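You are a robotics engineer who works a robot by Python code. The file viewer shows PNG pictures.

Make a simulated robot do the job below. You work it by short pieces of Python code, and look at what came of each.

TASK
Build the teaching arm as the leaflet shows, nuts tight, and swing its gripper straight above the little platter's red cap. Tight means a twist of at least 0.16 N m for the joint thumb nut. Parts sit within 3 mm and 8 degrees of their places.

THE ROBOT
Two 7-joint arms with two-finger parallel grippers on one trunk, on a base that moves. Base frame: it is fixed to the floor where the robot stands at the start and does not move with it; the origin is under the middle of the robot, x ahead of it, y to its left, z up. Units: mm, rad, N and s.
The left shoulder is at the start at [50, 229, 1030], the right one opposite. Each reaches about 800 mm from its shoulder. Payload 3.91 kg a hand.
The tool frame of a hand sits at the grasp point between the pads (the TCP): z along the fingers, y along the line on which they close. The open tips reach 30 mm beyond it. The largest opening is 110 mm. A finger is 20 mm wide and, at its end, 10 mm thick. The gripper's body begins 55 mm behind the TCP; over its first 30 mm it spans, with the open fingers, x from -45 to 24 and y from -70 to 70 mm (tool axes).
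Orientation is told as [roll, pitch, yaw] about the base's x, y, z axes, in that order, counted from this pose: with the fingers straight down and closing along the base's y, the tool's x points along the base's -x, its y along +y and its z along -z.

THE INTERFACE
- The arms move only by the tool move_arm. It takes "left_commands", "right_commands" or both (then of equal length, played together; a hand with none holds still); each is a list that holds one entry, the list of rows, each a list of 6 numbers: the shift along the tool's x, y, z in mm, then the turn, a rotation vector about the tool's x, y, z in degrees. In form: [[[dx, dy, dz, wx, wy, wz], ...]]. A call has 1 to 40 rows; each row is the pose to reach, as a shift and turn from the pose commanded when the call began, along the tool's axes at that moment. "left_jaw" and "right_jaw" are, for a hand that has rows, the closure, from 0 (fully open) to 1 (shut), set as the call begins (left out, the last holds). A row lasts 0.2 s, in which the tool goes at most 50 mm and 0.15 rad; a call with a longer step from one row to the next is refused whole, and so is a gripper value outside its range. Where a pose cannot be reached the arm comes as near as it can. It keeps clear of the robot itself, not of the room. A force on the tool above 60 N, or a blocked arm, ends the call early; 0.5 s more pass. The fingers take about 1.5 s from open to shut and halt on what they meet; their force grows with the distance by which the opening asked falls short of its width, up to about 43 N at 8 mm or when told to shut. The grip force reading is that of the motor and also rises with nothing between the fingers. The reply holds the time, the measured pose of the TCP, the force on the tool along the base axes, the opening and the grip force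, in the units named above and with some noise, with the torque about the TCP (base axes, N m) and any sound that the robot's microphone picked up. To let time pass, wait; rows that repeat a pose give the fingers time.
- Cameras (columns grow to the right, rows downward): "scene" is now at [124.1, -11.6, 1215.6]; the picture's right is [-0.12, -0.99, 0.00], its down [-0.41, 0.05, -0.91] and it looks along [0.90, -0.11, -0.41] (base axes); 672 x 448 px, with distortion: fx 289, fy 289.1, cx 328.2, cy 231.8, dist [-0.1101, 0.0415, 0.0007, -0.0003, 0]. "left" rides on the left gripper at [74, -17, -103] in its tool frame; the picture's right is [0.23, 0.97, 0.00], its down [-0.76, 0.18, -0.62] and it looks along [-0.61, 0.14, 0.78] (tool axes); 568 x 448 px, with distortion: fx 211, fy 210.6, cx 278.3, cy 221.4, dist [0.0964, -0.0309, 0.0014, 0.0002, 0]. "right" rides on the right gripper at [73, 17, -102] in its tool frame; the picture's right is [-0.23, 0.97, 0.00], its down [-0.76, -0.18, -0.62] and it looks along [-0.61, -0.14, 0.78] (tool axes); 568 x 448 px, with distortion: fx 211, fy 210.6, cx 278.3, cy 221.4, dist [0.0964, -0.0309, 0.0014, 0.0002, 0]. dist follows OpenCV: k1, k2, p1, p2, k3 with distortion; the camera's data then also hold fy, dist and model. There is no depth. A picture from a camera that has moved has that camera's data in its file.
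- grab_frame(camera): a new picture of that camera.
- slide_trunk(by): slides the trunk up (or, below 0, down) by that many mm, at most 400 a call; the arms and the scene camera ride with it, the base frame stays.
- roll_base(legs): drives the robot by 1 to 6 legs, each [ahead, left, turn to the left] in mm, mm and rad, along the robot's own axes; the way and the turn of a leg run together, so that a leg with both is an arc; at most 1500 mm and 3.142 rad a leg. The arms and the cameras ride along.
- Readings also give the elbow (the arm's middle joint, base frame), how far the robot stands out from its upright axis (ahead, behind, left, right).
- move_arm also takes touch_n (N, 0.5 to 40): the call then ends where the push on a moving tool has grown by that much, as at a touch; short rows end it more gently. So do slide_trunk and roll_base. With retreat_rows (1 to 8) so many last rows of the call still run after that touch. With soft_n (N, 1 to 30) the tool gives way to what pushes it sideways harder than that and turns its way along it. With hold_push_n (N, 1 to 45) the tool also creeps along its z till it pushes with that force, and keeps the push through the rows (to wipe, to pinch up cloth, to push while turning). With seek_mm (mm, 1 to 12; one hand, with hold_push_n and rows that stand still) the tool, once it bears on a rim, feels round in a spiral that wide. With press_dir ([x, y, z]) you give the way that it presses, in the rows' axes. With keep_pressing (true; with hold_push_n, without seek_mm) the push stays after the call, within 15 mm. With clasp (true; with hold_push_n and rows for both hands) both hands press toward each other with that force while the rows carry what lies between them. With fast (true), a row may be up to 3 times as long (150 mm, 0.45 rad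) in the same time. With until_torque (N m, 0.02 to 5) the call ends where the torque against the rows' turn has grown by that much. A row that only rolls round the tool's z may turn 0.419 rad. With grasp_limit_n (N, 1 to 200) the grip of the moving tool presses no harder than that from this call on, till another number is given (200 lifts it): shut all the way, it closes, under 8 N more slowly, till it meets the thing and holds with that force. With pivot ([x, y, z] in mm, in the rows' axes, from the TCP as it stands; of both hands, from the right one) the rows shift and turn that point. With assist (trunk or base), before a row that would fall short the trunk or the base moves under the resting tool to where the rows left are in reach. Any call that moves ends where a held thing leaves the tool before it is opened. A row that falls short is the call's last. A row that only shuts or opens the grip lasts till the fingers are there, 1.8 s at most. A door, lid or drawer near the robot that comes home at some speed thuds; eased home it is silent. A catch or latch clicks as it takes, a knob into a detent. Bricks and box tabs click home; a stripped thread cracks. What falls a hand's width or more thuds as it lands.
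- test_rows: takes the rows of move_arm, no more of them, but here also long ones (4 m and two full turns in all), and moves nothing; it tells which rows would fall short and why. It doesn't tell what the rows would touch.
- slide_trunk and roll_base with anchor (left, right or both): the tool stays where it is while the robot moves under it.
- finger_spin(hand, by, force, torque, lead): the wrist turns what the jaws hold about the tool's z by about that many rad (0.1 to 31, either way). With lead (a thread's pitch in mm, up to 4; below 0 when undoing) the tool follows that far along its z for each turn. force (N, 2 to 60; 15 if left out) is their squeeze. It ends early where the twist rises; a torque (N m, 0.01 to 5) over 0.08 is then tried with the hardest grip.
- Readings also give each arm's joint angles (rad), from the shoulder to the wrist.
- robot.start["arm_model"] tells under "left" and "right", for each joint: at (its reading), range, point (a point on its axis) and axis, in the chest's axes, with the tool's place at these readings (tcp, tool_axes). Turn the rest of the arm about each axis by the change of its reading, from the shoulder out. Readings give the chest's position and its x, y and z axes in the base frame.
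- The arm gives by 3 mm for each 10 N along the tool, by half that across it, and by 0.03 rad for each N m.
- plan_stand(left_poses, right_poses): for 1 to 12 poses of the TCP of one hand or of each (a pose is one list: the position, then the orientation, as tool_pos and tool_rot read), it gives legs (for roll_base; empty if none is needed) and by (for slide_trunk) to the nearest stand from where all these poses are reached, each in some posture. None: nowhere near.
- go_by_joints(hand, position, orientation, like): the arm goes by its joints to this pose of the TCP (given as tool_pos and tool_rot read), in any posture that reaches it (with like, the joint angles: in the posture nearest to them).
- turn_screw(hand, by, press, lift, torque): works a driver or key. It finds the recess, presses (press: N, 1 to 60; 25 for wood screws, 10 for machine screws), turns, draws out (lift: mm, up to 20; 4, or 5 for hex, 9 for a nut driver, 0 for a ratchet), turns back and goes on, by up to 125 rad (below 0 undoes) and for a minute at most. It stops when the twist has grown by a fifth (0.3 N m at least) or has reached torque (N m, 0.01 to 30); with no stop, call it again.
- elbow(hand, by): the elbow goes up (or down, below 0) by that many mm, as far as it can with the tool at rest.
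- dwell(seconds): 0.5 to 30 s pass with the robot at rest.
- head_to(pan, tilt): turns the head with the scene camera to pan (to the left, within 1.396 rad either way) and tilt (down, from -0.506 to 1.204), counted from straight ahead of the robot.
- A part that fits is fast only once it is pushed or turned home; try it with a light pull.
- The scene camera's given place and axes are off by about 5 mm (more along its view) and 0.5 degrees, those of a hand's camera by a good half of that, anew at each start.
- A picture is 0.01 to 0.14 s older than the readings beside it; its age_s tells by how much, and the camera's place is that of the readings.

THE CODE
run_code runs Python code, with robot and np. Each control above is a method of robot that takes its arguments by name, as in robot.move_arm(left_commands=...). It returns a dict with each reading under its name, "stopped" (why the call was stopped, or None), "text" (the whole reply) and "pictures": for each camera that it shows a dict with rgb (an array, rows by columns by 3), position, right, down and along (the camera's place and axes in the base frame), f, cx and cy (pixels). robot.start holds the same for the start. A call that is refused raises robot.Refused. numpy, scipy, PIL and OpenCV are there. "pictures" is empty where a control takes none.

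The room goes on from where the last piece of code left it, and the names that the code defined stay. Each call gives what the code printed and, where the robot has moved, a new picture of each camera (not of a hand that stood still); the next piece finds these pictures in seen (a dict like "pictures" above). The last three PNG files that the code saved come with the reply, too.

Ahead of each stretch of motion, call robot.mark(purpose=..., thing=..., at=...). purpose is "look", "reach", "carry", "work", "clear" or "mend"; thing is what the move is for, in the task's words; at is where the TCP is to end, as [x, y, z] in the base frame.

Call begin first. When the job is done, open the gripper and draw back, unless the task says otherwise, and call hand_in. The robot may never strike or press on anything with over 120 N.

Request:
begin()

```text
The code runs in /workdir/runs/start0.
time: 0.0
left_tool_pos: [390.3, 147.8, 1176.3]
left_tool_rot: [-0.001, -0.001, 0.0]
left_force: [0.0, 0.6, -1.1]
left_wrist_torque: [0.0, -0.01, 0.0]
left_width: 110.0
left_grasp_force: 0.0
left_joint angles: [2.368, 0.538, -1.597, 1.44, -0.899, 2.011, -2.091]
left_elbow: [242.5, 372.9, 1227.6]
right_tool_pos: [335.6, -105.7, 1172.9]
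right_tool_rot: [0.0, 0.0, 0.0]
right_force: [0.5, -0.6, 0.2]
right_wrist_torque: [-0.02, -0.01, 0.01]
right_width: 109.9
right_grasp_force: 0.1
right_joint angles: [2.316, 0.499, -1.412, 1.59, -0.84, 2.011, -1.824]
right_elbow: [256.9, -358.8, 1221.8]
trunk travel left (down, up): [-250.0, 253.0]
robot x, y, heading: [2.6, 0.2, -0.001]
stands out: [436.0, 295.0, 434.0, 425.0]
chest position: [1.4, 1.5, 1030.3]
chest axes: [[1.0, 0.0, 0.0], [0.0, 1.0, 0.0], [0.0, 0.0, 1.0]]
head pan, tilt: [-0.12, 0.424]
at 0 s; pictures: scene, right, left
```

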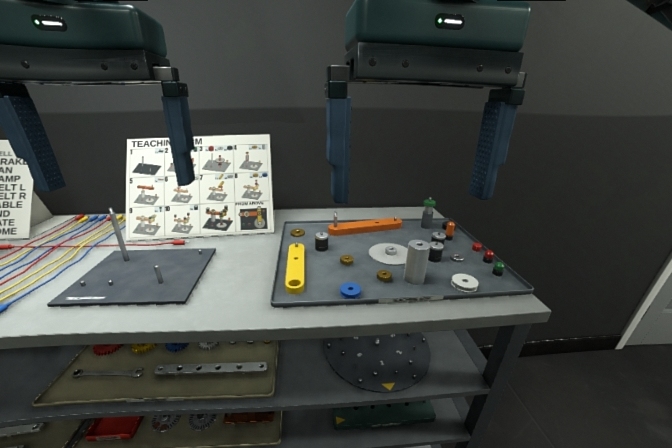

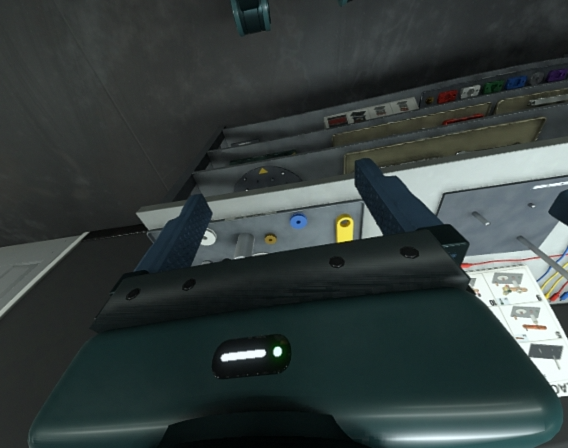

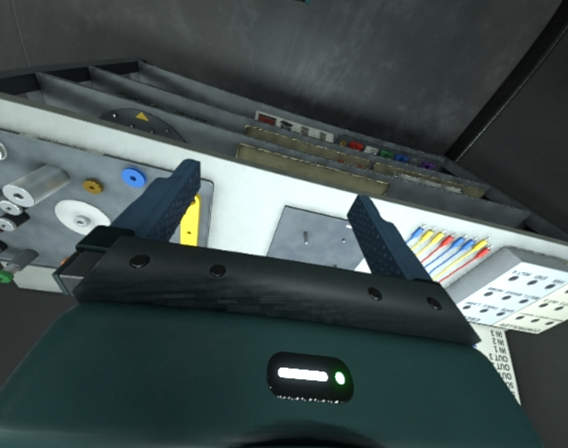

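```python
import cv2, json
from PIL import Image
print(robot.start.keys())
for k,v in robot.start.items():
    if k not in ('pictures','text'): print(k, v)
p=robot.start['pictures']['scene']
print({k:v for k,v in p.items() if k!='rgb'})
def crop(img,x0,y0,x1,y1,s,name):
    c=img[y0:y1,x0:x1]
    c=cv2.resize(c,None,fx=s,fy=s,interpolation=cv2.INTER_CUBIC)
    Image.fromarray(np.clip(c,0,255).astype(np.uint8)).save(name)
fr=[robot.grab_frame(camera='scene')['pictures']['scene']['rgb'].astype(np.float32) for i in range(8)]
m=np.mean(fr,0)
crop(m,115,125,285,245,7,'a.png')
crop(m,260,185,550,315,5,'b.png')
crop(m,30,195,230,315,6,'c.png')
```

```text
dict_keys(['stopped', 'text', 'time', 'left_tool_pos', 'left_tool_rot', 'left_force', 'left_wrist_torque', 'left_width', 'left_grasp_force', 'left_joint angles', 'left_elbow', 'right_tool_pos', 'right_tool_rot', 'right_force', 'right_wrist_torque', 'right_width', 'right_grasp_force', 'right_joint angles', 'right_elbow', 'trunk travel left (down, up)', 'robot x, y, heading', 'stands out', 'chest position', 'chest axes', 'head pan, tilt', 'pictures', 'arm_model'])
stopped None
time 0.0
left_tool_pos [390.3, 147.8, 1176.3]
left_tool_rot [-0.001, -0.001, 0.0]
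left_force [0.0, 0.6, -1.1]
left_wrist_torque [0.0, -0.01, 0.0]
left_width 110.0
left_grasp_force 0.0
left_joint angles [2.368, 0.538, -1.597, 1.44, -0.899, 2.011, -2.091]
left_elbow [242.5, 372.9, 1227.6]
right_tool_pos [335.6, -105.7, 1172.9]
right_tool_rot [0.0, 0.0, 0.0]
right_force [0.5, -0.6, 0.2]
right_wrist_torque [-0.02, -0.01, 0.01]
right_width 109.9
right_grasp_force 0.1
right_joint angles [2.316, 0.499, -1.412, 1.59, -0.84, 2.011, -1.824]
right_elbow [256.9, -358.8, 1221.8]
trunk travel left (down, up) [-250.0, 253.0]
robot x, y, heading [2.6, 0.2, -0.001]
stands out [436.0, 295.0, 434.0, 425.0]
chest position [1.4, 1.5, 1030.3]
chest axes [[1.0, 0.0, 0.0], [0.0, 1.0, 0.0], [0.0, 0.0, 1.0]]
head pan, tilt [-0.12, 0.424]
arm_model {'left': {'at': [2.36911, 0.53774, -1.59645, 1.44042, -0.89797, 2.00992, -2.0916], 'range': [[-1.15192, 2.96706], [-0.40143, 2.56563], [-2.56563, 2.56563], [0.03491, 2.51327], [-2.86234, 2.86234], [-2.00713, 2.00713], [-3.00197, 3.00197]], 'point': [[50.0, 164.6, 0.0], [50.0, 229.0, 0.0], [105.7, 276.6, 57.2], [243.3, 370.6, 197.7], [297.5, 307.7, 249.8], [389.4, 147.6, 336.7], [389.4, 147.6, 281.7]], 'axis': [[0.0, -1.0, 0.0], [-0.7162, 0.0, 0.6979], [-0.5994, -0.5122, -0.6151], [0.7068, 0.022, -0.7071], [-0.4504, 0.7847, -0.4258], [0.8671, 0.4981, 0.0009], [-0.0011, 0.0002, 1.0]], 'slides': [False, False, False, False, False, False, False], 'tcp': [389.6, 147.5, 146.7], 'tool_axes': [[-1.0, -0.0007, -0.0011], [-0.0007, 1.0, -0.0002], [0.0011, -0.0002, -1.0]]}, 'right': {'at': [2.31588, 0.49916, -1.41145, 1.59052, -0.8402, 2.00992, -1.82422], 'range': [[-1.15192, 2.96706], [-0.40143, 2.56563], [-2.56563, 2.56563], [0.03491, 2.51327], [-2.86234, 2.86234], [-2.00713, 2.00713], [-3.00197, 3.00197]], 'point': [[50.0, -164.6, 0.0], [50.0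, -229.0, 0.0], [110.0, -273.5, 55.4], [254.8, -360.1, 193.3], [289.6, -285.2, 246.2], [335.9, -106.4, 333.0], [335.9, -106.4, 278.0]], 'axis': [[0.0, -1.0, 0.0], [0.6781, 0.0, -0.735], [0.6453, -0.4787, 0.5953], [-0.7253, -0.1393, 0.6742], [0.227, 0.8761, 0.4253], [-0.9681, 0.2507, 0.0001], [-0.0001, 0.0001, -1.0]], 'slides': [False, False, False, False, False, False, False], 'tcp': [335.9, -106.4, 143.0], 'tool_axes': [[-1.0, -0.0001, 0.0001], [-0.0001, 1.0, 0.0001], [-0.0001, 0.0001, -1.0]]}}
{'position': array([ 124.1,  -11.6, 1215.6]), 'right': array([-0.1207, -0.9927,  0.    ]), 'down': array([-0.4082,  0.0496, -0.9115]), 'along': array([ 0.9049, -0.11  , -0.4112]), 'f': 289.0, 'cx': 328.2, 'cy': 231.8, 'fy': 289.1, 'dist': array([-0.1101,  0.0415,  0.0007, -0.0003,  0.    ]), 'model': 'radial', 'age_s': 0.105}
at 0 s; pictures: a.png, b.png, c.png
```

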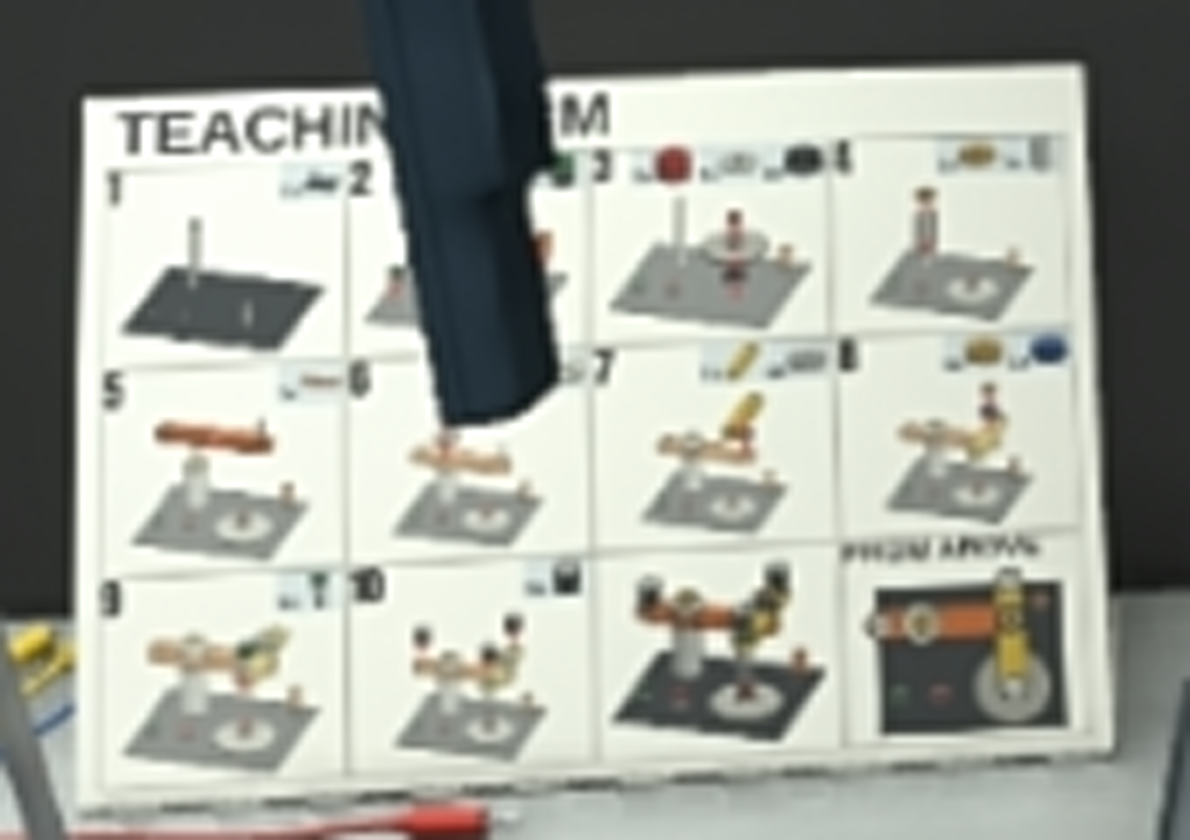

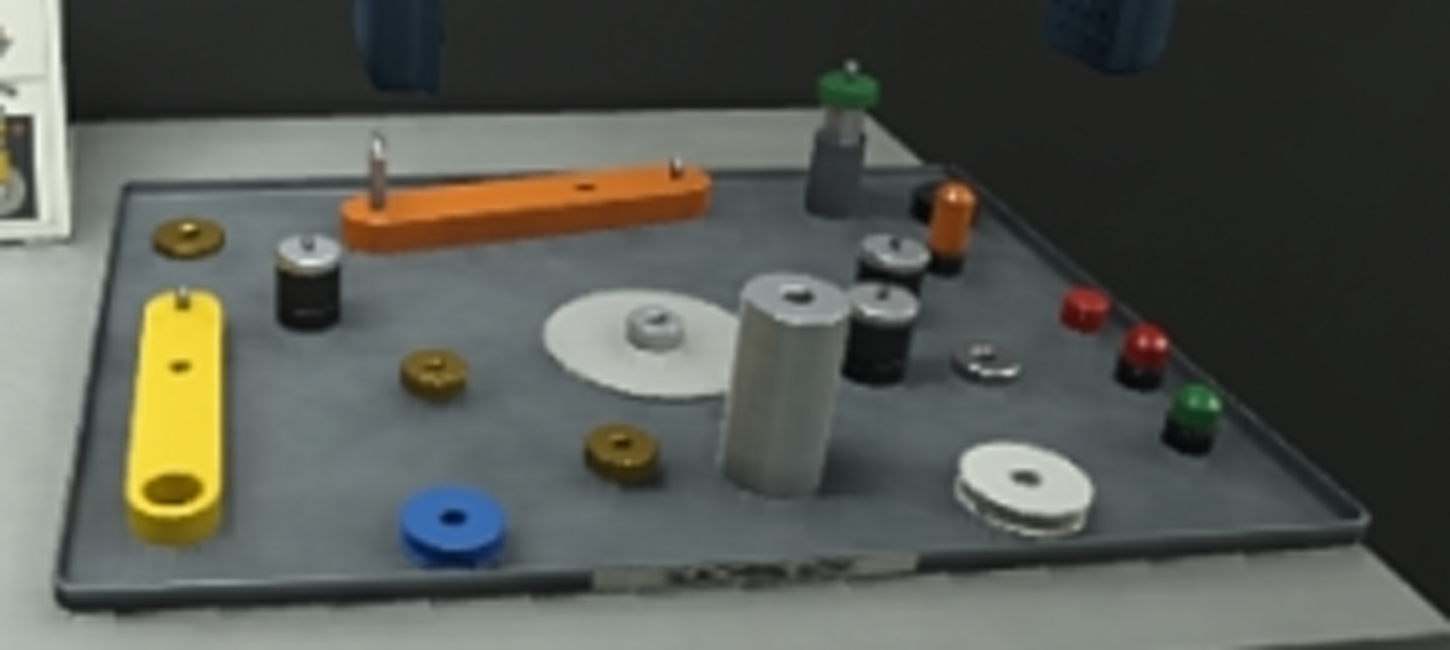

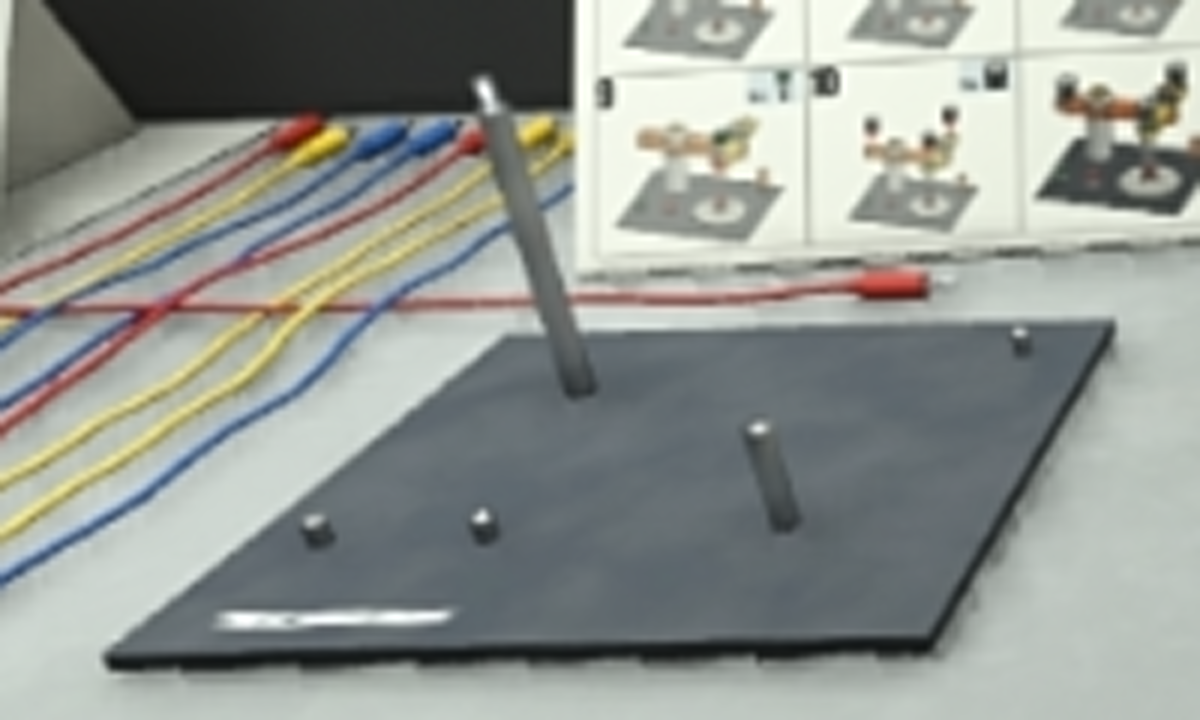

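```python
from scipy.spatial.transform import Rotation as Rot
def Kof(p): return np.array([[p['f'],0,p['cx']],[0,p.get('fy',p['f']),p['cy']],[0,0,1.]])
def Rof(p): return np.array([p['right'],p['down'],p['along']]).T
def ray(p,u,v):
    n=cv2.undistortPointsIter(np.array([[[u,v]]],float),Kof(p),np.array(p['dist'],float),None,None,(3,100,1e-10))[0,0]
    d=Rof(p)@np.array([n[0],n[1],1.]); return np.array(p['position'],float),d/np.linalg.norm(d)
def onz(p,u,v,z):
    o,d=ray(p,u,v); return o+d*(z-o[2])/d[2]
def proj(p,X):
    X=np.atleast_2d(np.array(X,float)); c=(X-p['position'])@Rof(p)
    uv,_=cv2.projectPoints(c,np.zeros(3),np.zeros(3),Kof(p),np.array(p['dist'],float)); return uv[:,0,:]
def tri(obs):
    A=np.zeros((3,3));b=np.zeros(3);rs=[]
    for p,u,v in obs:
        o,d=ray(p,u,v);M=np.eye(3)-np.outer(d,d);A+=M;b+=M@o;rs.append((o,M))
    X=np.linalg.solve(A,b); return X,[round(float(np.linalg.norm(M@(X-o))),1) for o,M in rs]
def snap(cam,n=6):
    ps=[robot.grab_frame(camera=cam)['pictures'][cam] for i in range(n)]
    p=dict(ps[-1]); p['rgb']=np.mean([q['rgb'].astype(np.float32) for q in ps],0)
    for k in ('position','right','down','along'): p[k]=np.mean([q[k] for q in ps],0)
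    return p
def zoom(p,x0,y0,x1,y1,s,name,grid=10,gain=1.0,pts=None):
    img=p['rgb'] if isinstance(p,dict) else p
    c=np.clip(cv2.resize(img[y0:y1,x0:x1].astype(np.float32),None,fx=s,fy=s,interpolation=cv2.INTER_CUBIC)*gain,0,255).astype(np.uint8).copy()
    if grid:
        for x in range((x0//grid+1)*grid,x1,grid):
            X=int((x-x0+0.5)*s); cv2.line(c,(X,0),(X,8),(255,255,0),1); cv2.putText(c,str(x),(X-12,20),0,0.38,(255,255,0),1)
        for y in range((y0//grid+1)*grid,y1,grid):
            Y=int((y-y0+0.5)*s); cv2.line(c,(0,Y),(8,Y),(255,255,0),1); cv2.putText(c,str(y),(10,Y+4),0,0.38,(255,255,0),1)
    if pts is not None:
        for u,v in pts: cv2.circle(c,(int(round((u-x0+0.5)*s)),int(round((v-y0+0.5)*s))),1,(255,0,255),-1)
    Image.fromarray(c).save(name)
S0=snap('scene');L0=snap('left');R0=snap('right')
zoom(L0,0,120,400,300,4,'a.png',20)
zoom(R0,190,170,568,300,4,'b.png',20)
for n,obs in dict(blue=[(S0,350.3,288.2),(L0,134,177),(R0,298,221)],brass=[(S0,384,273.5),(L0,93,186),(R0,270.5,239)],yel=[(S0,294.3,282.6),(R0,344.5,223)],stud=[(S0,156.3,266),(L0,305,233),(R0,474,214)]).items(): print(n,tri(obs))
```

```text
blue (array([ 585.93832641, -111.26938156,  875.88491902]), [4.7, 4.7, 3.3])
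brass (array([ 625.00266791, -190.99314424,  879.28013201]), [4.6, 4.7, 2.3])
yel (array([606.47307973,  -5.30107826, 888.01798589]), [3.1, 3.1])
stud (array([617.80685216, 254.52474873, 922.55210743]), [15.1, 9.6, 18.7])
at 0 s; pictures: a.png, b.png
```

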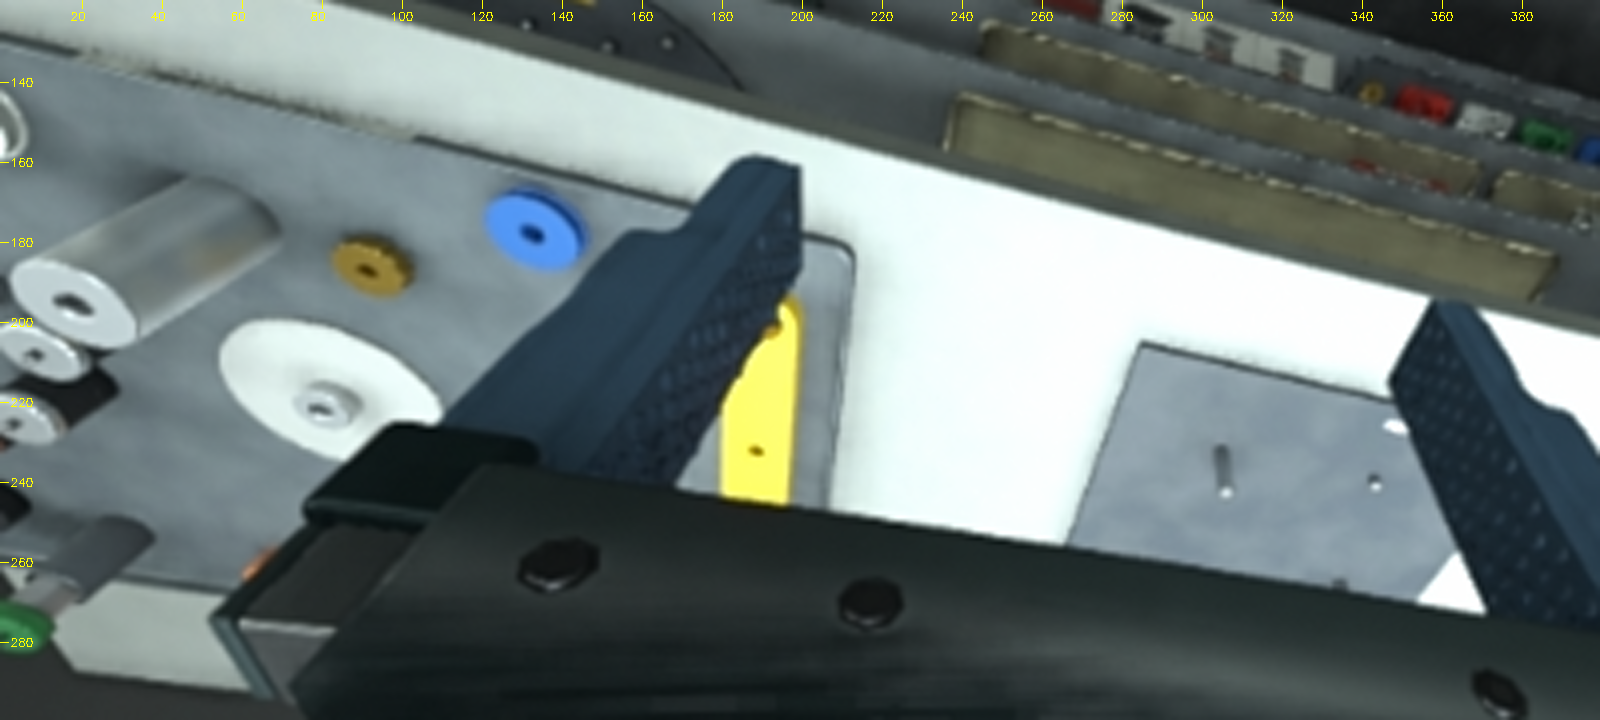

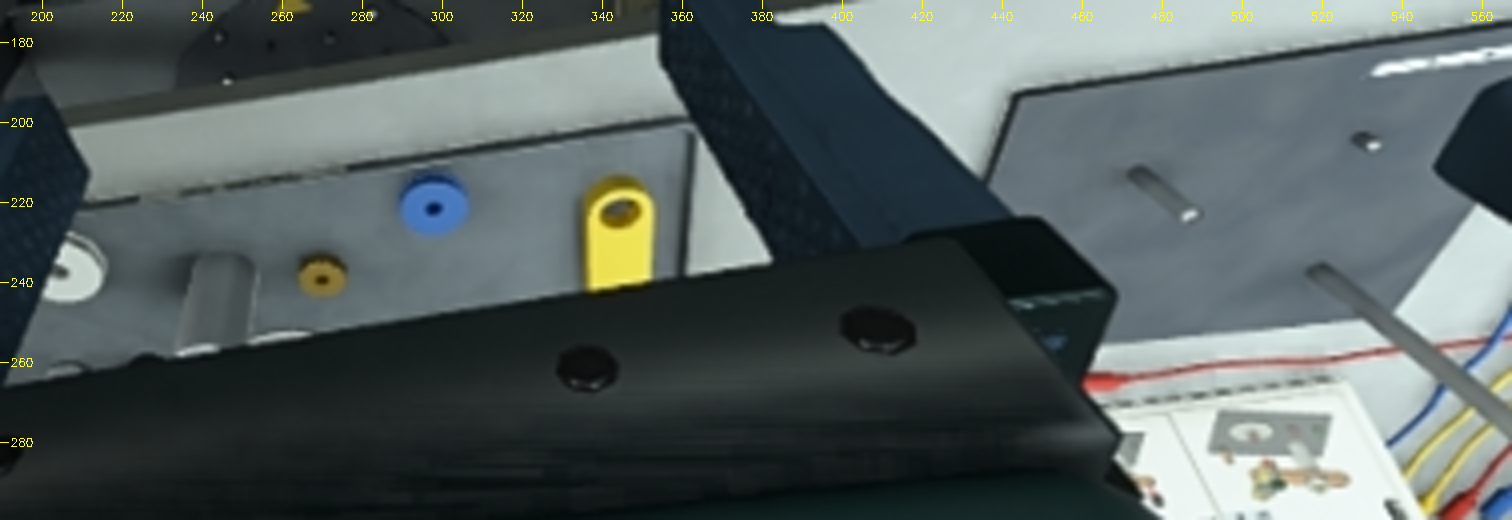

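```python
def cz(x0,y0,s): return lambda X,Y:(x0+X/s-0.5,y0+Y/s-0.5)
sb=cz(260,185,5); sc=cz(30,195,6); la=cz(0,120,4); rb=cz(190,170,4)
O=dict(blue=[(S0,*sb(454,517)),(L0,*la(532,234)),(R0,*rb(434,209))],
brass=[(S0,*sb(621,444)),(L0,*la(367,271)),(R0,*rb(322,279))],
yel=[(S0,*sb(173,489)),(R0,*rb(620,210))],
yel2=[(S0,*sb(180,366)),(L0,*la(756,451))],
col=[(S0,*sb(797,296)),(L0,*la(72,304))],
plat=[(S0,*sb(657,319)),(L0,*la(320,408))],
studtop=[(S0,*sc(759,429)),(L0,*la(1226,491)),(R0,*rb(1189,214))],
studbot=[(S0,*sc(785,522)),(L0,*la(1221,451)),(R0,*rb(1139,174))],
corner=[(S0,*sc(932,638)),(L0,*la(1142,344)),(R0,*rb(1015,95))],
pin=[(S0,*sc(483,516)),(L0,*la(1375,484)),(R0,*rb(1373,145))],
postbot=[(S0,*sc(580,389)),(R0,*rb(1319,270))])
for n,obs in O.items():
    X,e=tri(obs);print(n,X.round(1),e)
for n,(u,v) in dict(benchFL=(0,338),benchFR=(549,313),leafBL=(126,241),leafBR=(273,233),trayFL=(272,304),trayFR=(533,291),trayBL=(285,222),trayBR=(450,218),plFL=(48,304),plBR=(215,249),plBL=(114,251),back=(340,207)).items(): print(n,onz(S0,u,v,868).round())
```

```text
blue [ 587.  -112.   877.2] [3.5, 3.1, 2.8]
brass [ 626.4 -192.2  880. ] [3.5, 2.7, 3.2]
yel [599.1  -5.7 893.4] [3.7, 3.7]
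yel2 [703.2  -4.7 889.6] [3.0, 3.0]
col [ 616.9 -255.3  952.4] [3.1, 3.1]
plat [ 725.1 -237.2  886.8] [3.5, 3.5]
studtop [647.9 274.3 915.9] [5.1, 3.0, 5.4]
studbot [649.7 275.7 877.9] [4.5, 3.0, 4.9]
corner [586.5 206.9 870. ] [5.3, 3.9, 5.9]
pin [644.4 373.9 889.5] [5.2, 3.1, 5.8]
postbot [748.4 393.  882.7] [5.4, 5.4]
benchFL [527. 494. 868.]
benchFR [ 473. -471.  868.]
leafBL [896. 477. 868.]
leafBR [900.  56. 868.]
trayFL [572.  41. 868.]
trayFR [ 540. -493.  868.]
trayBL [981.  22. 868.]
trayBR [ 952. -523.  868.]
plFL [613. 486. 868.]
plBR [816. 203. 868.]
plBL [835. 478. 868.]
back [1100. -173.  868.]
at 0 s; pictures: none, as the robot has not moved
```

```python
zoom(R0,150,0,450,130,4,'a.png',20,gain=2.0)
zoom(S0,0,280,672,448,2,'b.png',20,gain=1.8)
for uv in [(250,32),(235,30),(268,28),(345,3)]:
    print(uv,[onz(R0,*uv,z).round() for z in (0,50,100,150)])
print([onz(L0,301,2,z).round() for z in (0,50,100,150)])
for uv in [(222,128),(400,92),(560,58)]: print('floor',onz(R0,*uv,0).round(),onz(R0,*uv,150).round())
print(robot.plan_stand(left_poses=[[750,393,1050,0,0,0],[640,374,900,0,0,0],[810,230,900,0,0,0]])['text'])
print(robot.plan_stand(right_poses=[[900,-400,900,0,0,0]])['text'])
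```

```text
(250, 32) [array([ 192., -197.,    0.]), array([ 195., -193.,   50.]), array([ 198., -188.,  100.]), array([ 201., -184.,  150.])]
(235, 30) [array([ 172., -258.,    0.]), array([ 176., -252.,   50.]), array([ 179., -245.,  100.]), array([ 183., -238.,  150.])]
(268, 28) [array([ 198., -117.,    0.]), array([ 200., -116.,   50.]), array([ 203., -115.,  100.]), array([ 206., -114.,  150.])]
(345, 3) [array([200., 208.,   0.]), array([203., 197.,  50.]), array([205., 185., 100.]), array([208., 173., 150.])]
[array([167., 192.,   0.]), array([172., 190.,  50.]), array([178., 187., 100.]), array([184., 185., 150.])]
floor [ 527. -472.    0.] [ 496. -427.  150.]
floor [580. 469.   0.] [543. 403. 150.]
floor [ 608. 1164.    0.] [ 568. 1017.  150.]
legs: [[225.0, 75.0, 0.0], [0.0, 0.0, -0.262]]
by: 0.0
legs: [[150.0, -300.0, 0.0], [0.0, 0.0, 1.047]]
by: 0.0
at 0 s; pictures: scene, a.png, b.png
```

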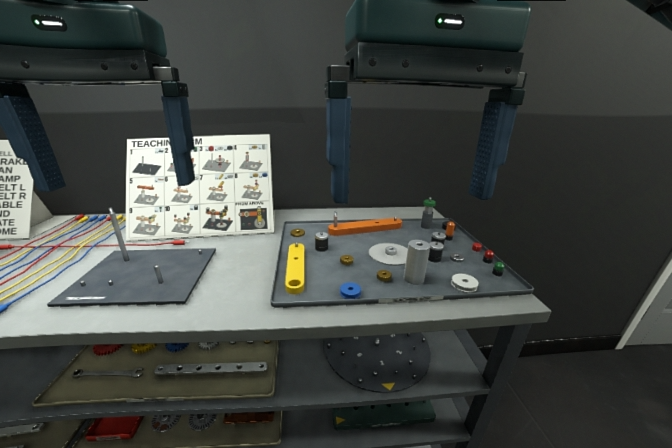

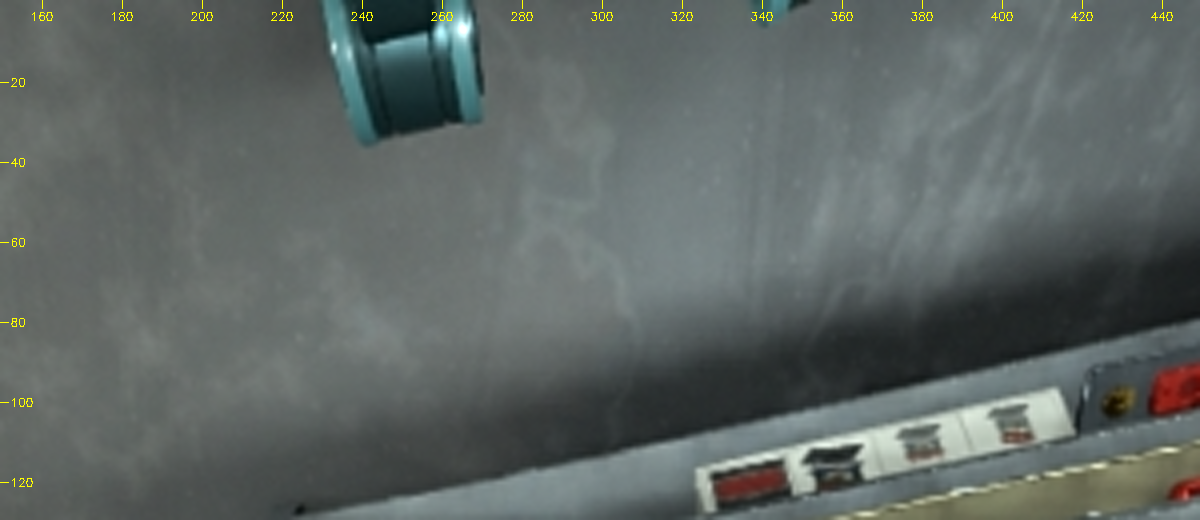

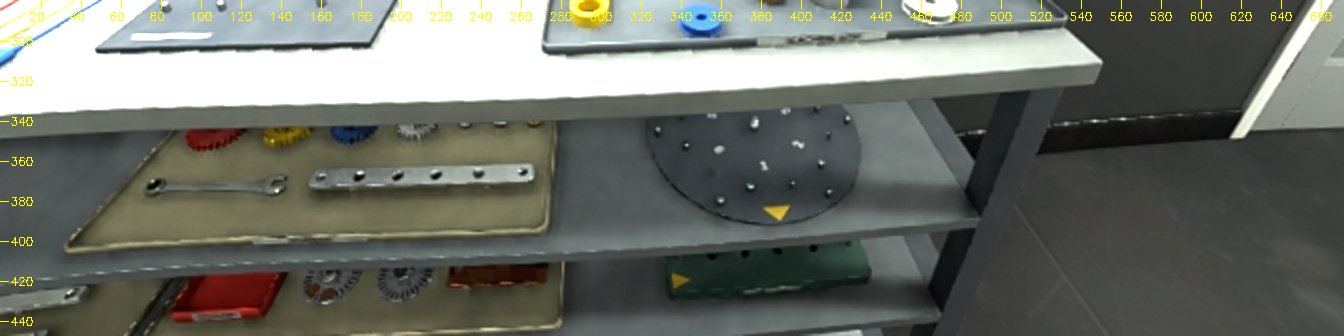

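```python
from scipy.optimize import least_squares
AM=robot.start['arm_model']
R_DOWN=np.array([[-1,0,0],[0,1,0],[0,0,-1.]])
def rpy2R(r): return Rot.from_euler('xyz',r).as_matrix()@R_DOWN
def R2rpy(R): return Rot.from_matrix(R@R_DOWN.T).as_euler('xyz')
def rod(a,t):
    K=np.array([[0,-a[2],a[1]],[a[2],0,-a[0]],[-a[1],a[0],0]]);return np.eye(3)+np.sin(t)*K+(1-np.cos(t))*K@K
AMa={h:dict(at=np.array(m['at']),ax=np.array(m['axis'])/np.linalg.norm(m['axis'],axis=1)[:,None],pt=np.array(m['point']),tcp=np.array(m['tcp']),T=np.array(m['tool_axes']).T,rg=np.array(m['range'])) for h,m in AM.items()}
def fk(h,q,full=False):
    m=AMa[h];R=np.eye(3);t=np.zeros(3);P=[];A=[]
    for i in range(7):
        P.append(R@m['pt'][i]+t);A.append(R@m['ax'][i])
        Ri=rod(m['ax'][i],q[i]-m['at'][i]);t=t+R@(m['pt'][i]-Ri@m['pt'][i]);R=R@Ri
    if full: return R@m['tcp']+t,R@m['T'],np.array(P),np.array(A)
    return R@m['tcp']+t,R@m['T']
def ik(h,p,R,q0=None,it=60,marg=0.04):
    m=AMa[h];q=np.array(m['at'] if q0 is None else q0,float);lo=m['rg'][:,0]+marg;hi=m['rg'][:,1]-marg
    q=np.clip(q,lo,hi)
    for k in range(it):
        x,Rr,P,A=fk(h,q,True)
        e=np.r_[(p-x)/300,Rot.from_matrix(R@Rr.T).as_rotvec()]
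        if np.linalg.norm(e)<1e-3:break
        J=np.vstack([np.cross(A,x-P).T/300,A.T]);free=np.ones(7,bool)
        for _ in range(3):
            Jf=J*free;dq=Jf.T@np.linalg.solve(Jf@Jf.T+1e-3*np.eye(6),e)
            bad=((q<=lo)&(dq<0))|((q>=hi)&(dq>0))
            if not bad.any():break
            free&=~bad
        q=np.clip(q+dq*min(1,0.3/(abs(dq).max()+1e-9)),lo,hi)
    return q,np.linalg.norm(e)*300
for h in ('left','right'): print(fk(h,robot.start[h+'_joint angles'])[0])
for dz in (-150,-250,-20):
    print('dz',dz)
    for x in (650,600,550,500,450,400,350,300):
        s=''
        for y in range(750,-351,-50):
            q,e=ik('left',np.array([x,y,dz]),R_DOWN);s+=' #' if e<1 else ' .'
        print(x,s)
print('y from 750 to -350')
```

```text
[389.96405116 147.95007551 146.28296565]
[ 335.9466775  -106.59323144  142.99217733]
dz -150
650  . . . . . . . . . . # # # . . . . . . . . . .
600  . . . . . . . . # # # # # # # # . . . . . . .
550  . . . . . . . # # # # # # # # # # # . . . . .
500  . . . . . . # # # # # # # # # # # # . . . . .
450  . . . . . . # # # # # # # # # # # # # . . . .
400  . . . . . # # # # # # # # # # # # # # . . . .
350  . . . . . # # # # # # # # # # # # # # # . . .
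300  . . . . . # # # # # # # # # # # # # # . . . .
dz -250
650  . . . . . . . . . . # # # . . . . . . . . . .
600  . . . . . . . . # # # # # # # # . . . . . . .
550  . . . . . . . # # # # # # # # # # # . . . . .
500  . . . . . . # # # # # # # # # # # # . . . . .
450  . . . . . . # # # # # # # # # # # # # . . . .
400  . . . . . # # # # # # # # # # # # # # . . . .
350  . . . . . # # # # # # # # # # # # # # # . . .
300  . . . . . # # # # # # # # # # # # # # # . . .
dz -20
650  . . . . . . . . . . . . . . . . . . . . . . .
600  . . . . . . . . . # # # # # # . . . . . . . .
550  . . . . . . . # # # # # # # # # # . . . . . .
500  . . . . . . # # # # # # # # # # # # . . . . .
450  . . . . . . # # # # # # # # # # # # # . . . .
400  . . . . . . # # # # # # # # # # # # # . . . .
350  . . . . . . # # # # # # # # # # # # # . . . .
300  . . . . . . . . # # # # # # # # # # # # . . .
y from 750 to -350
at 0 s; pictures: none, as the robot has not moved
```

```python
for X,Y in [(345,2),(700,98),(1200,228),(1590,331)]: print('L',onz(L0,*la(X,Y),868).round())
for X,Y in [(100,125),(400,78),(640,37)]: print('R',onz(R0,*rb(X,Y),868).round())
for uv in [(128,139),(270,134)]:
    o,d=ray(S0,*uv); print(uv,[(o+d*t).round() for t in (900,950,1000)])
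```

```text
L [ 492. -168.  868.]
L [498. -27. 868.]
L [506. 222. 868.]
L [520. 455. 868.]
R [ 488. -290.  868.]
R [ 497. -117.  868.]
R [502.  10. 868.]
(128, 139) [array([ 917.,  409., 1145.]), array([ 961.,  432., 1141.]), array([1005.,  455., 1137.])]
(270, 134) [array([1018.,   52., 1134.]), array([1068.,   56., 1130.]), array([1117.,   59., 1125.])]
at 0 s; pictures: none, as the robot has not moved
```

```python
robot.mark(purpose='look',thing='leaflet',at=[630,160,1176])
r=robot.roll_base(legs=[[235,35,-0.045]]);print(r['text'])
r=robot.head_to(pan=0.42,tilt=0.6);print(r['text'])
S1=snap('scene')
```

```text
time: 2.1
left_tool_pos: [633.1, 160.7, 1176.9]
left_tool_rot: [-0.001, -0.001, -0.043]
left_force: [0.6, -0.6, -0.2]
left_wrist_torque: [0.01, 0.05, 0.02]
left_width: 110.0
left_grasp_force: 0.1
left_joint angles: [2.368, 0.538, -1.597, 1.44, -0.899, 2.011, -2.091]
left_elbow: [494.3, 388.1, 1225.1]
right_tool_pos: [566.6, -90.6, 1172.8]
right_tool_rot: [0.001, -0.001, -0.044]
right_force: [-1.0, 0.8, -1.3]
right_wrist_torque: [0.0, -0.02, -0.03]
right_width: 109.9
right_grasp_force: 0.1
right_joint angles: [2.316, 0.499, -1.412, 1.59, -0.84, 2.011, -1.824]
right_elbow: [476.2, -342.8, 1223.0]
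trunk travel left (down, up): [-250.0, 253.0]
robot x, y, heading: [237.4, 29.0, -0.042]
stands out: [436.0, 295.0, 434.0, 425.0]
chest position: [237.4, 29.7, 1030.4]
chest axes: [[0.9991, -0.0432, -0.0001], [0.0432, 0.9991, 0.0], [0.0001, 0.0, 1.0]]
head pan, tilt: [-0.12, 0.424]
time: 3.4
left_tool_pos: [633.6, 160.8, 1177.0]
left_tool_rot: [-0.001, -0.001, -0.043]
left_force: [-0.2, 0.1, -0.6]
left_wrist_torque: [-0.04, 0.02, -0.03]
left_width: 110.0
left_grasp_force: 0.0
left_joint angles: [2.368, 0.538, -1.597, 1.44, -0.899, 2.011, -2.091]
left_elbow: [499.8, 392.8, 1229.8]
right_tool_pos: [567.1, -90.7, 1172.8]
right_tool_rot: [0.001, -0.001, -0.044]
right_force: [-0.1, 0.1, -0.1]
right_wrist_torque: [-0.01, 0.0, 0.0]
right_width: 109.9
right_grasp_force: 0.1
right_joint angles: [2.316, 0.499, -1.412, 1.59, -0.84, 2.011, -1.824]
right_elbow: [476.0, -342.5, 1219.4]
trunk travel left (down, up): [-250.0, 253.0]
robot x, y, heading: [237.9, 31.5, -0.046]
stands out: [436.0, 295.0, 434.0, 425.0]
chest position: [237.9, 29.7, 1030.4]
chest axes: [[0.9991, -0.0433, 0.0], [0.0433, 0.9991, 0.0], [0.0, 0.0, 1.0]]
head pan, tilt: [0.421, 0.6]
at 3 s; pictures: scene, right, left
```

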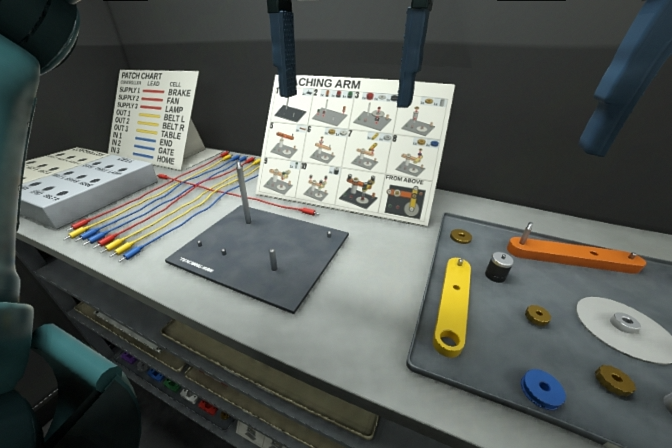

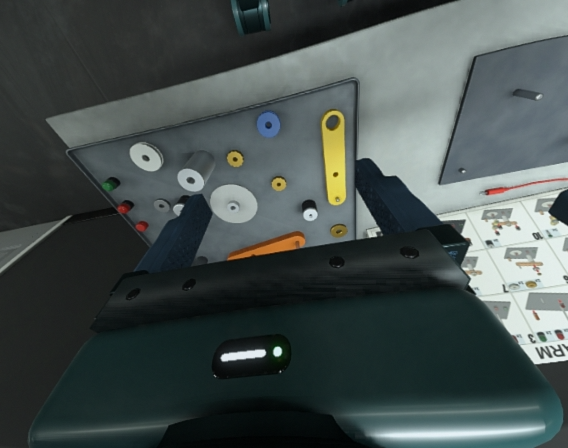

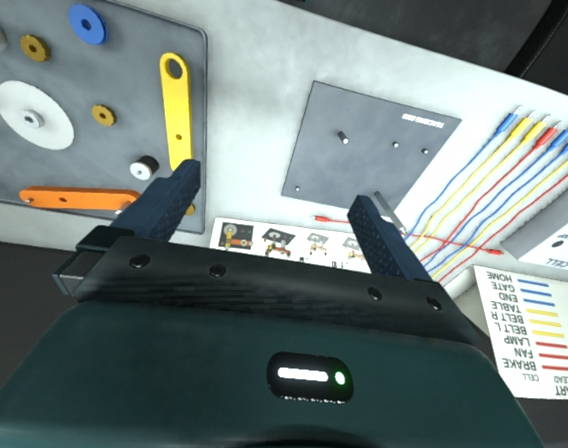

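```python
S1=snap('scene',16);L1=snap('left');R1=snap('right')
zoom(S1,255,70,360,215,10,'a.png',0)
zoom(S1,330,75,460,228,9,'b.png',0)
zoom(S1,160,150,360,320,7,'c.png',10)
```

```text
at 3 s; pictures: a.png, b.png, c.png
```

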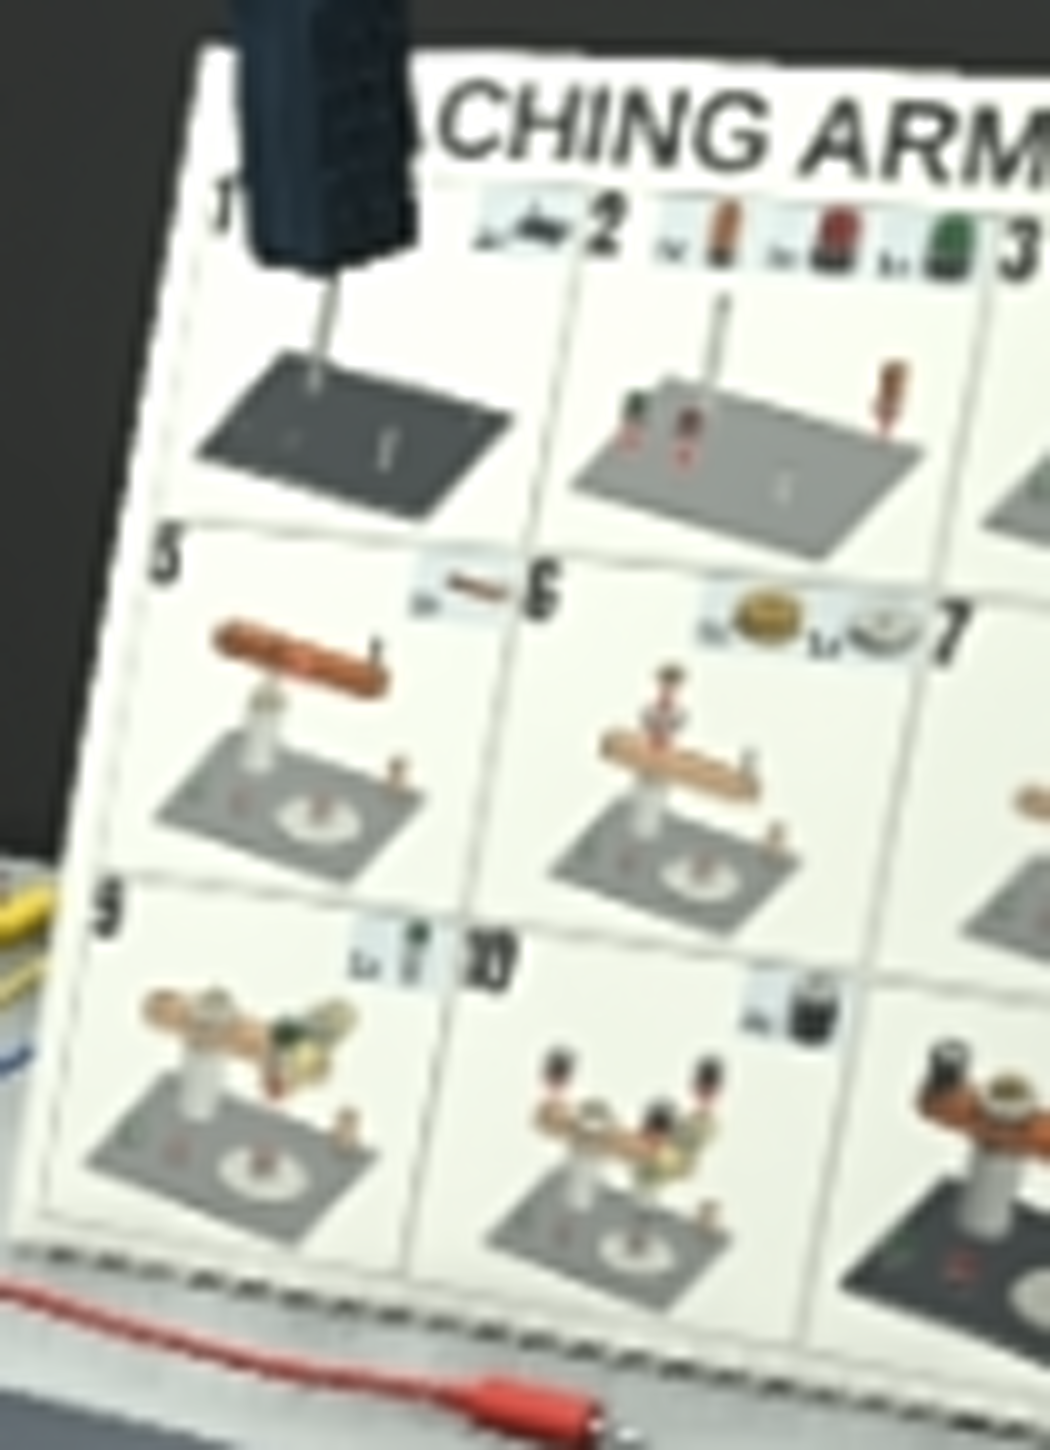

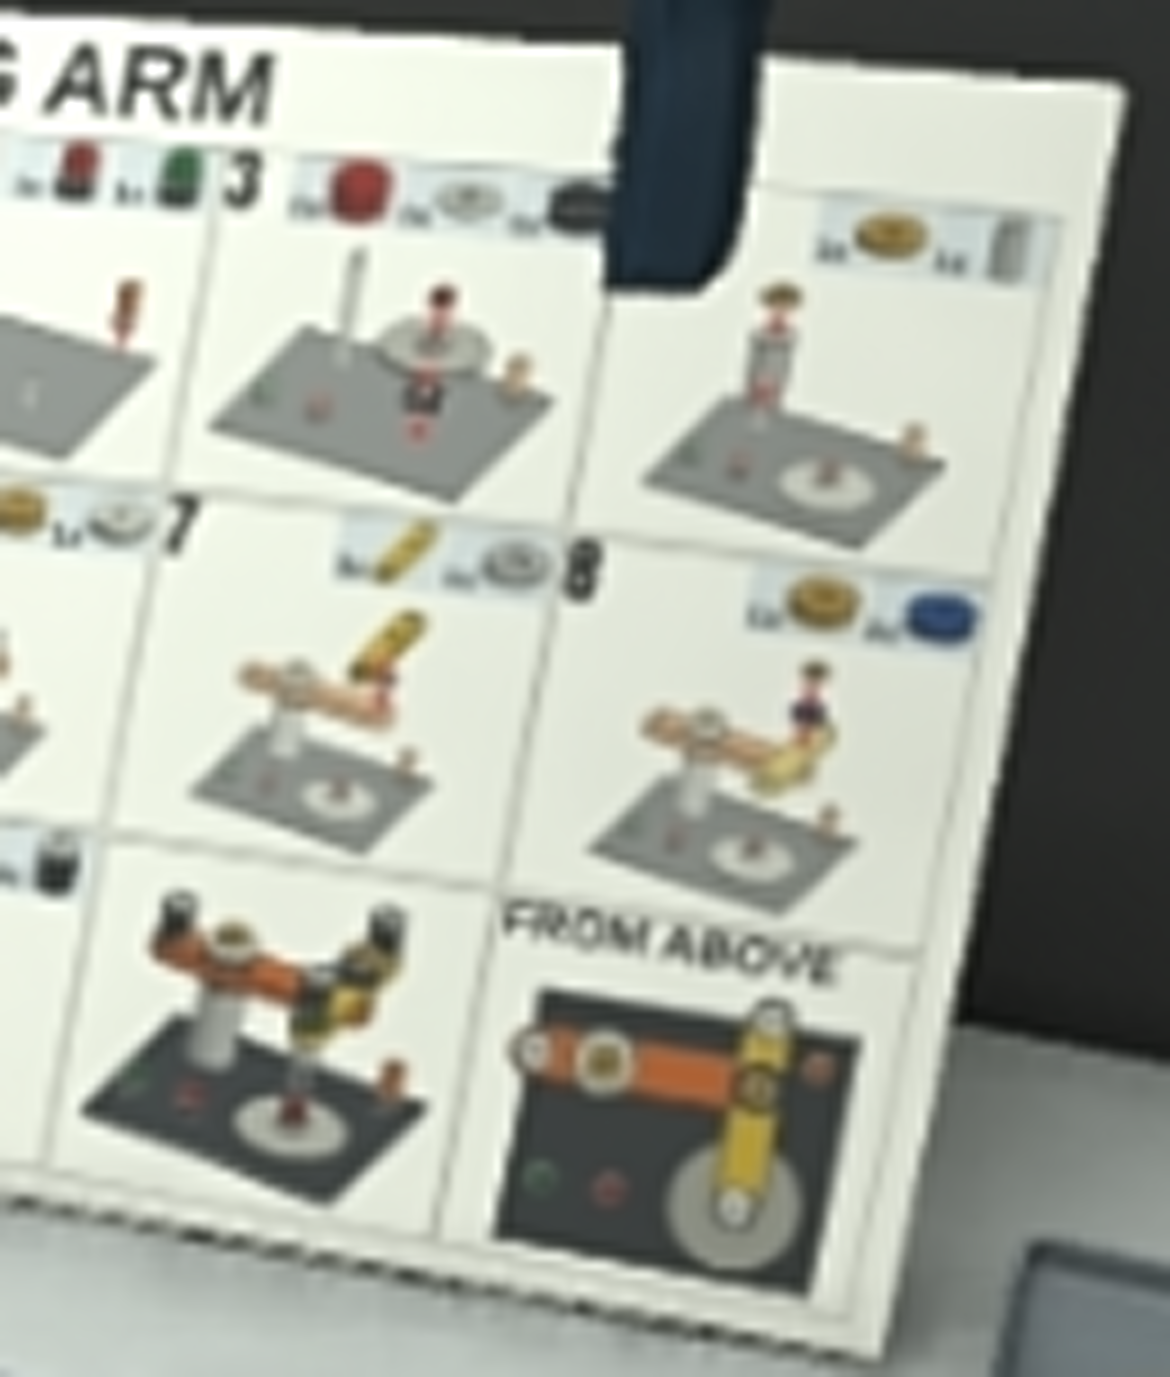

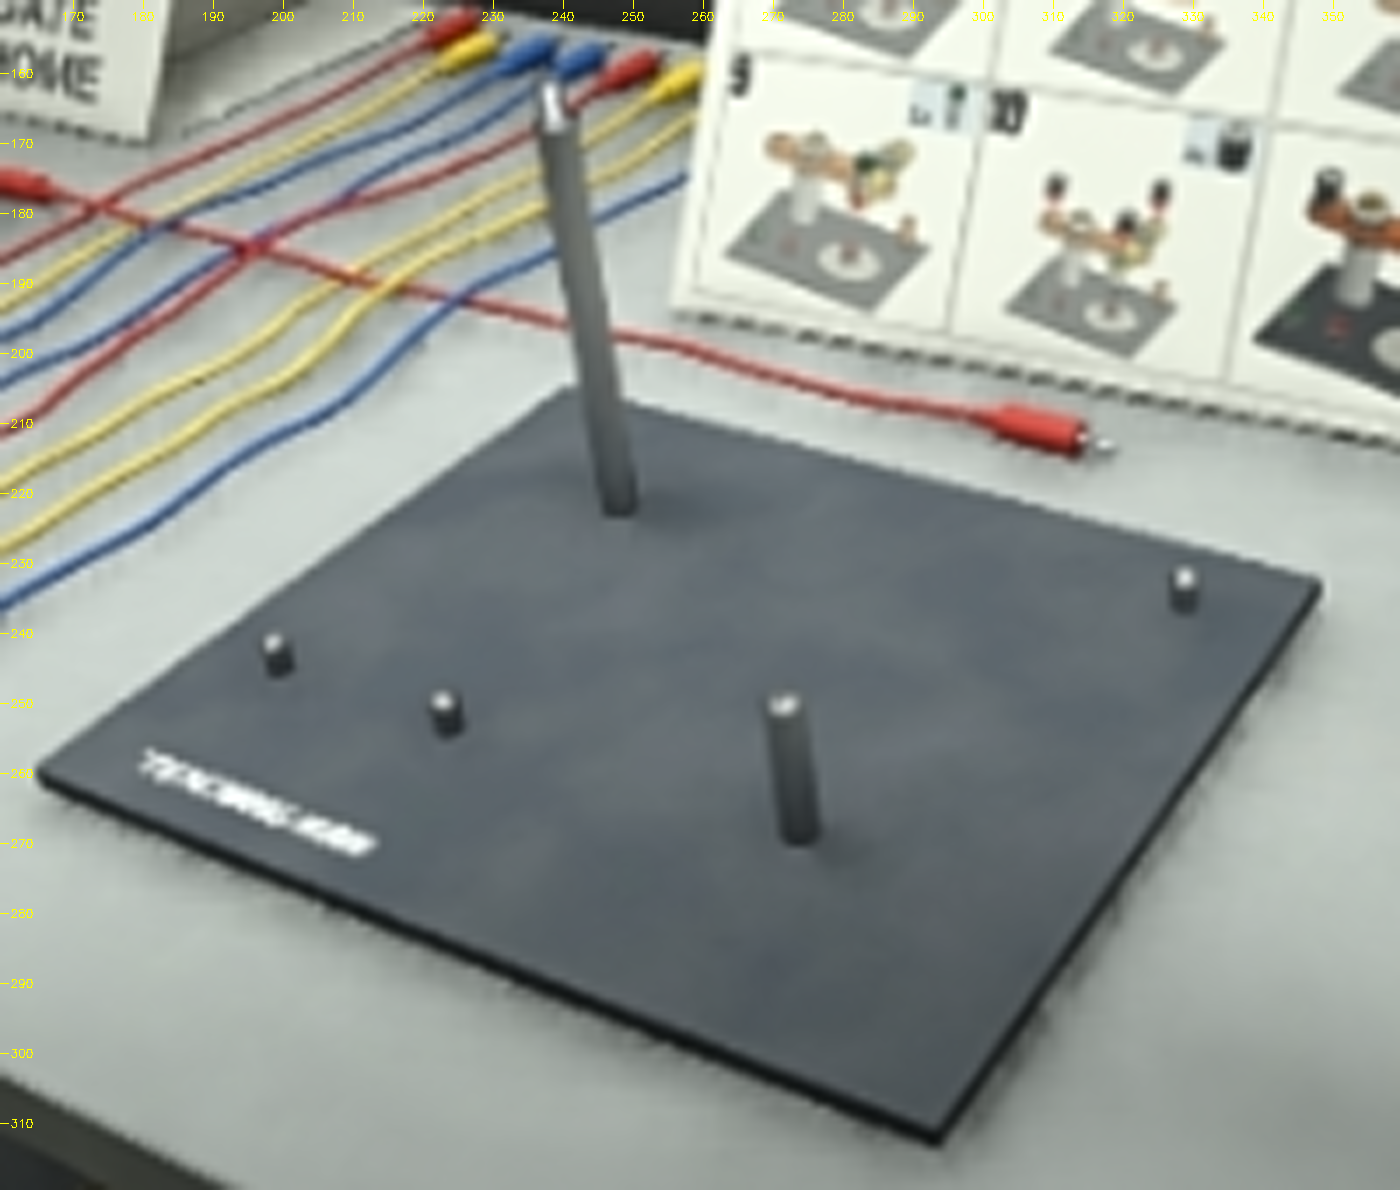

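```python
zoom(R1,90,95,360,265,6,'a.png',10)
zoom(L1,0,0,220,230,6,'b.png',10)
zoom(L1,270,70,470,250,7,'c.png',10)
```

```text
at 3 s; pictures: a.png, b.png, c.png
```

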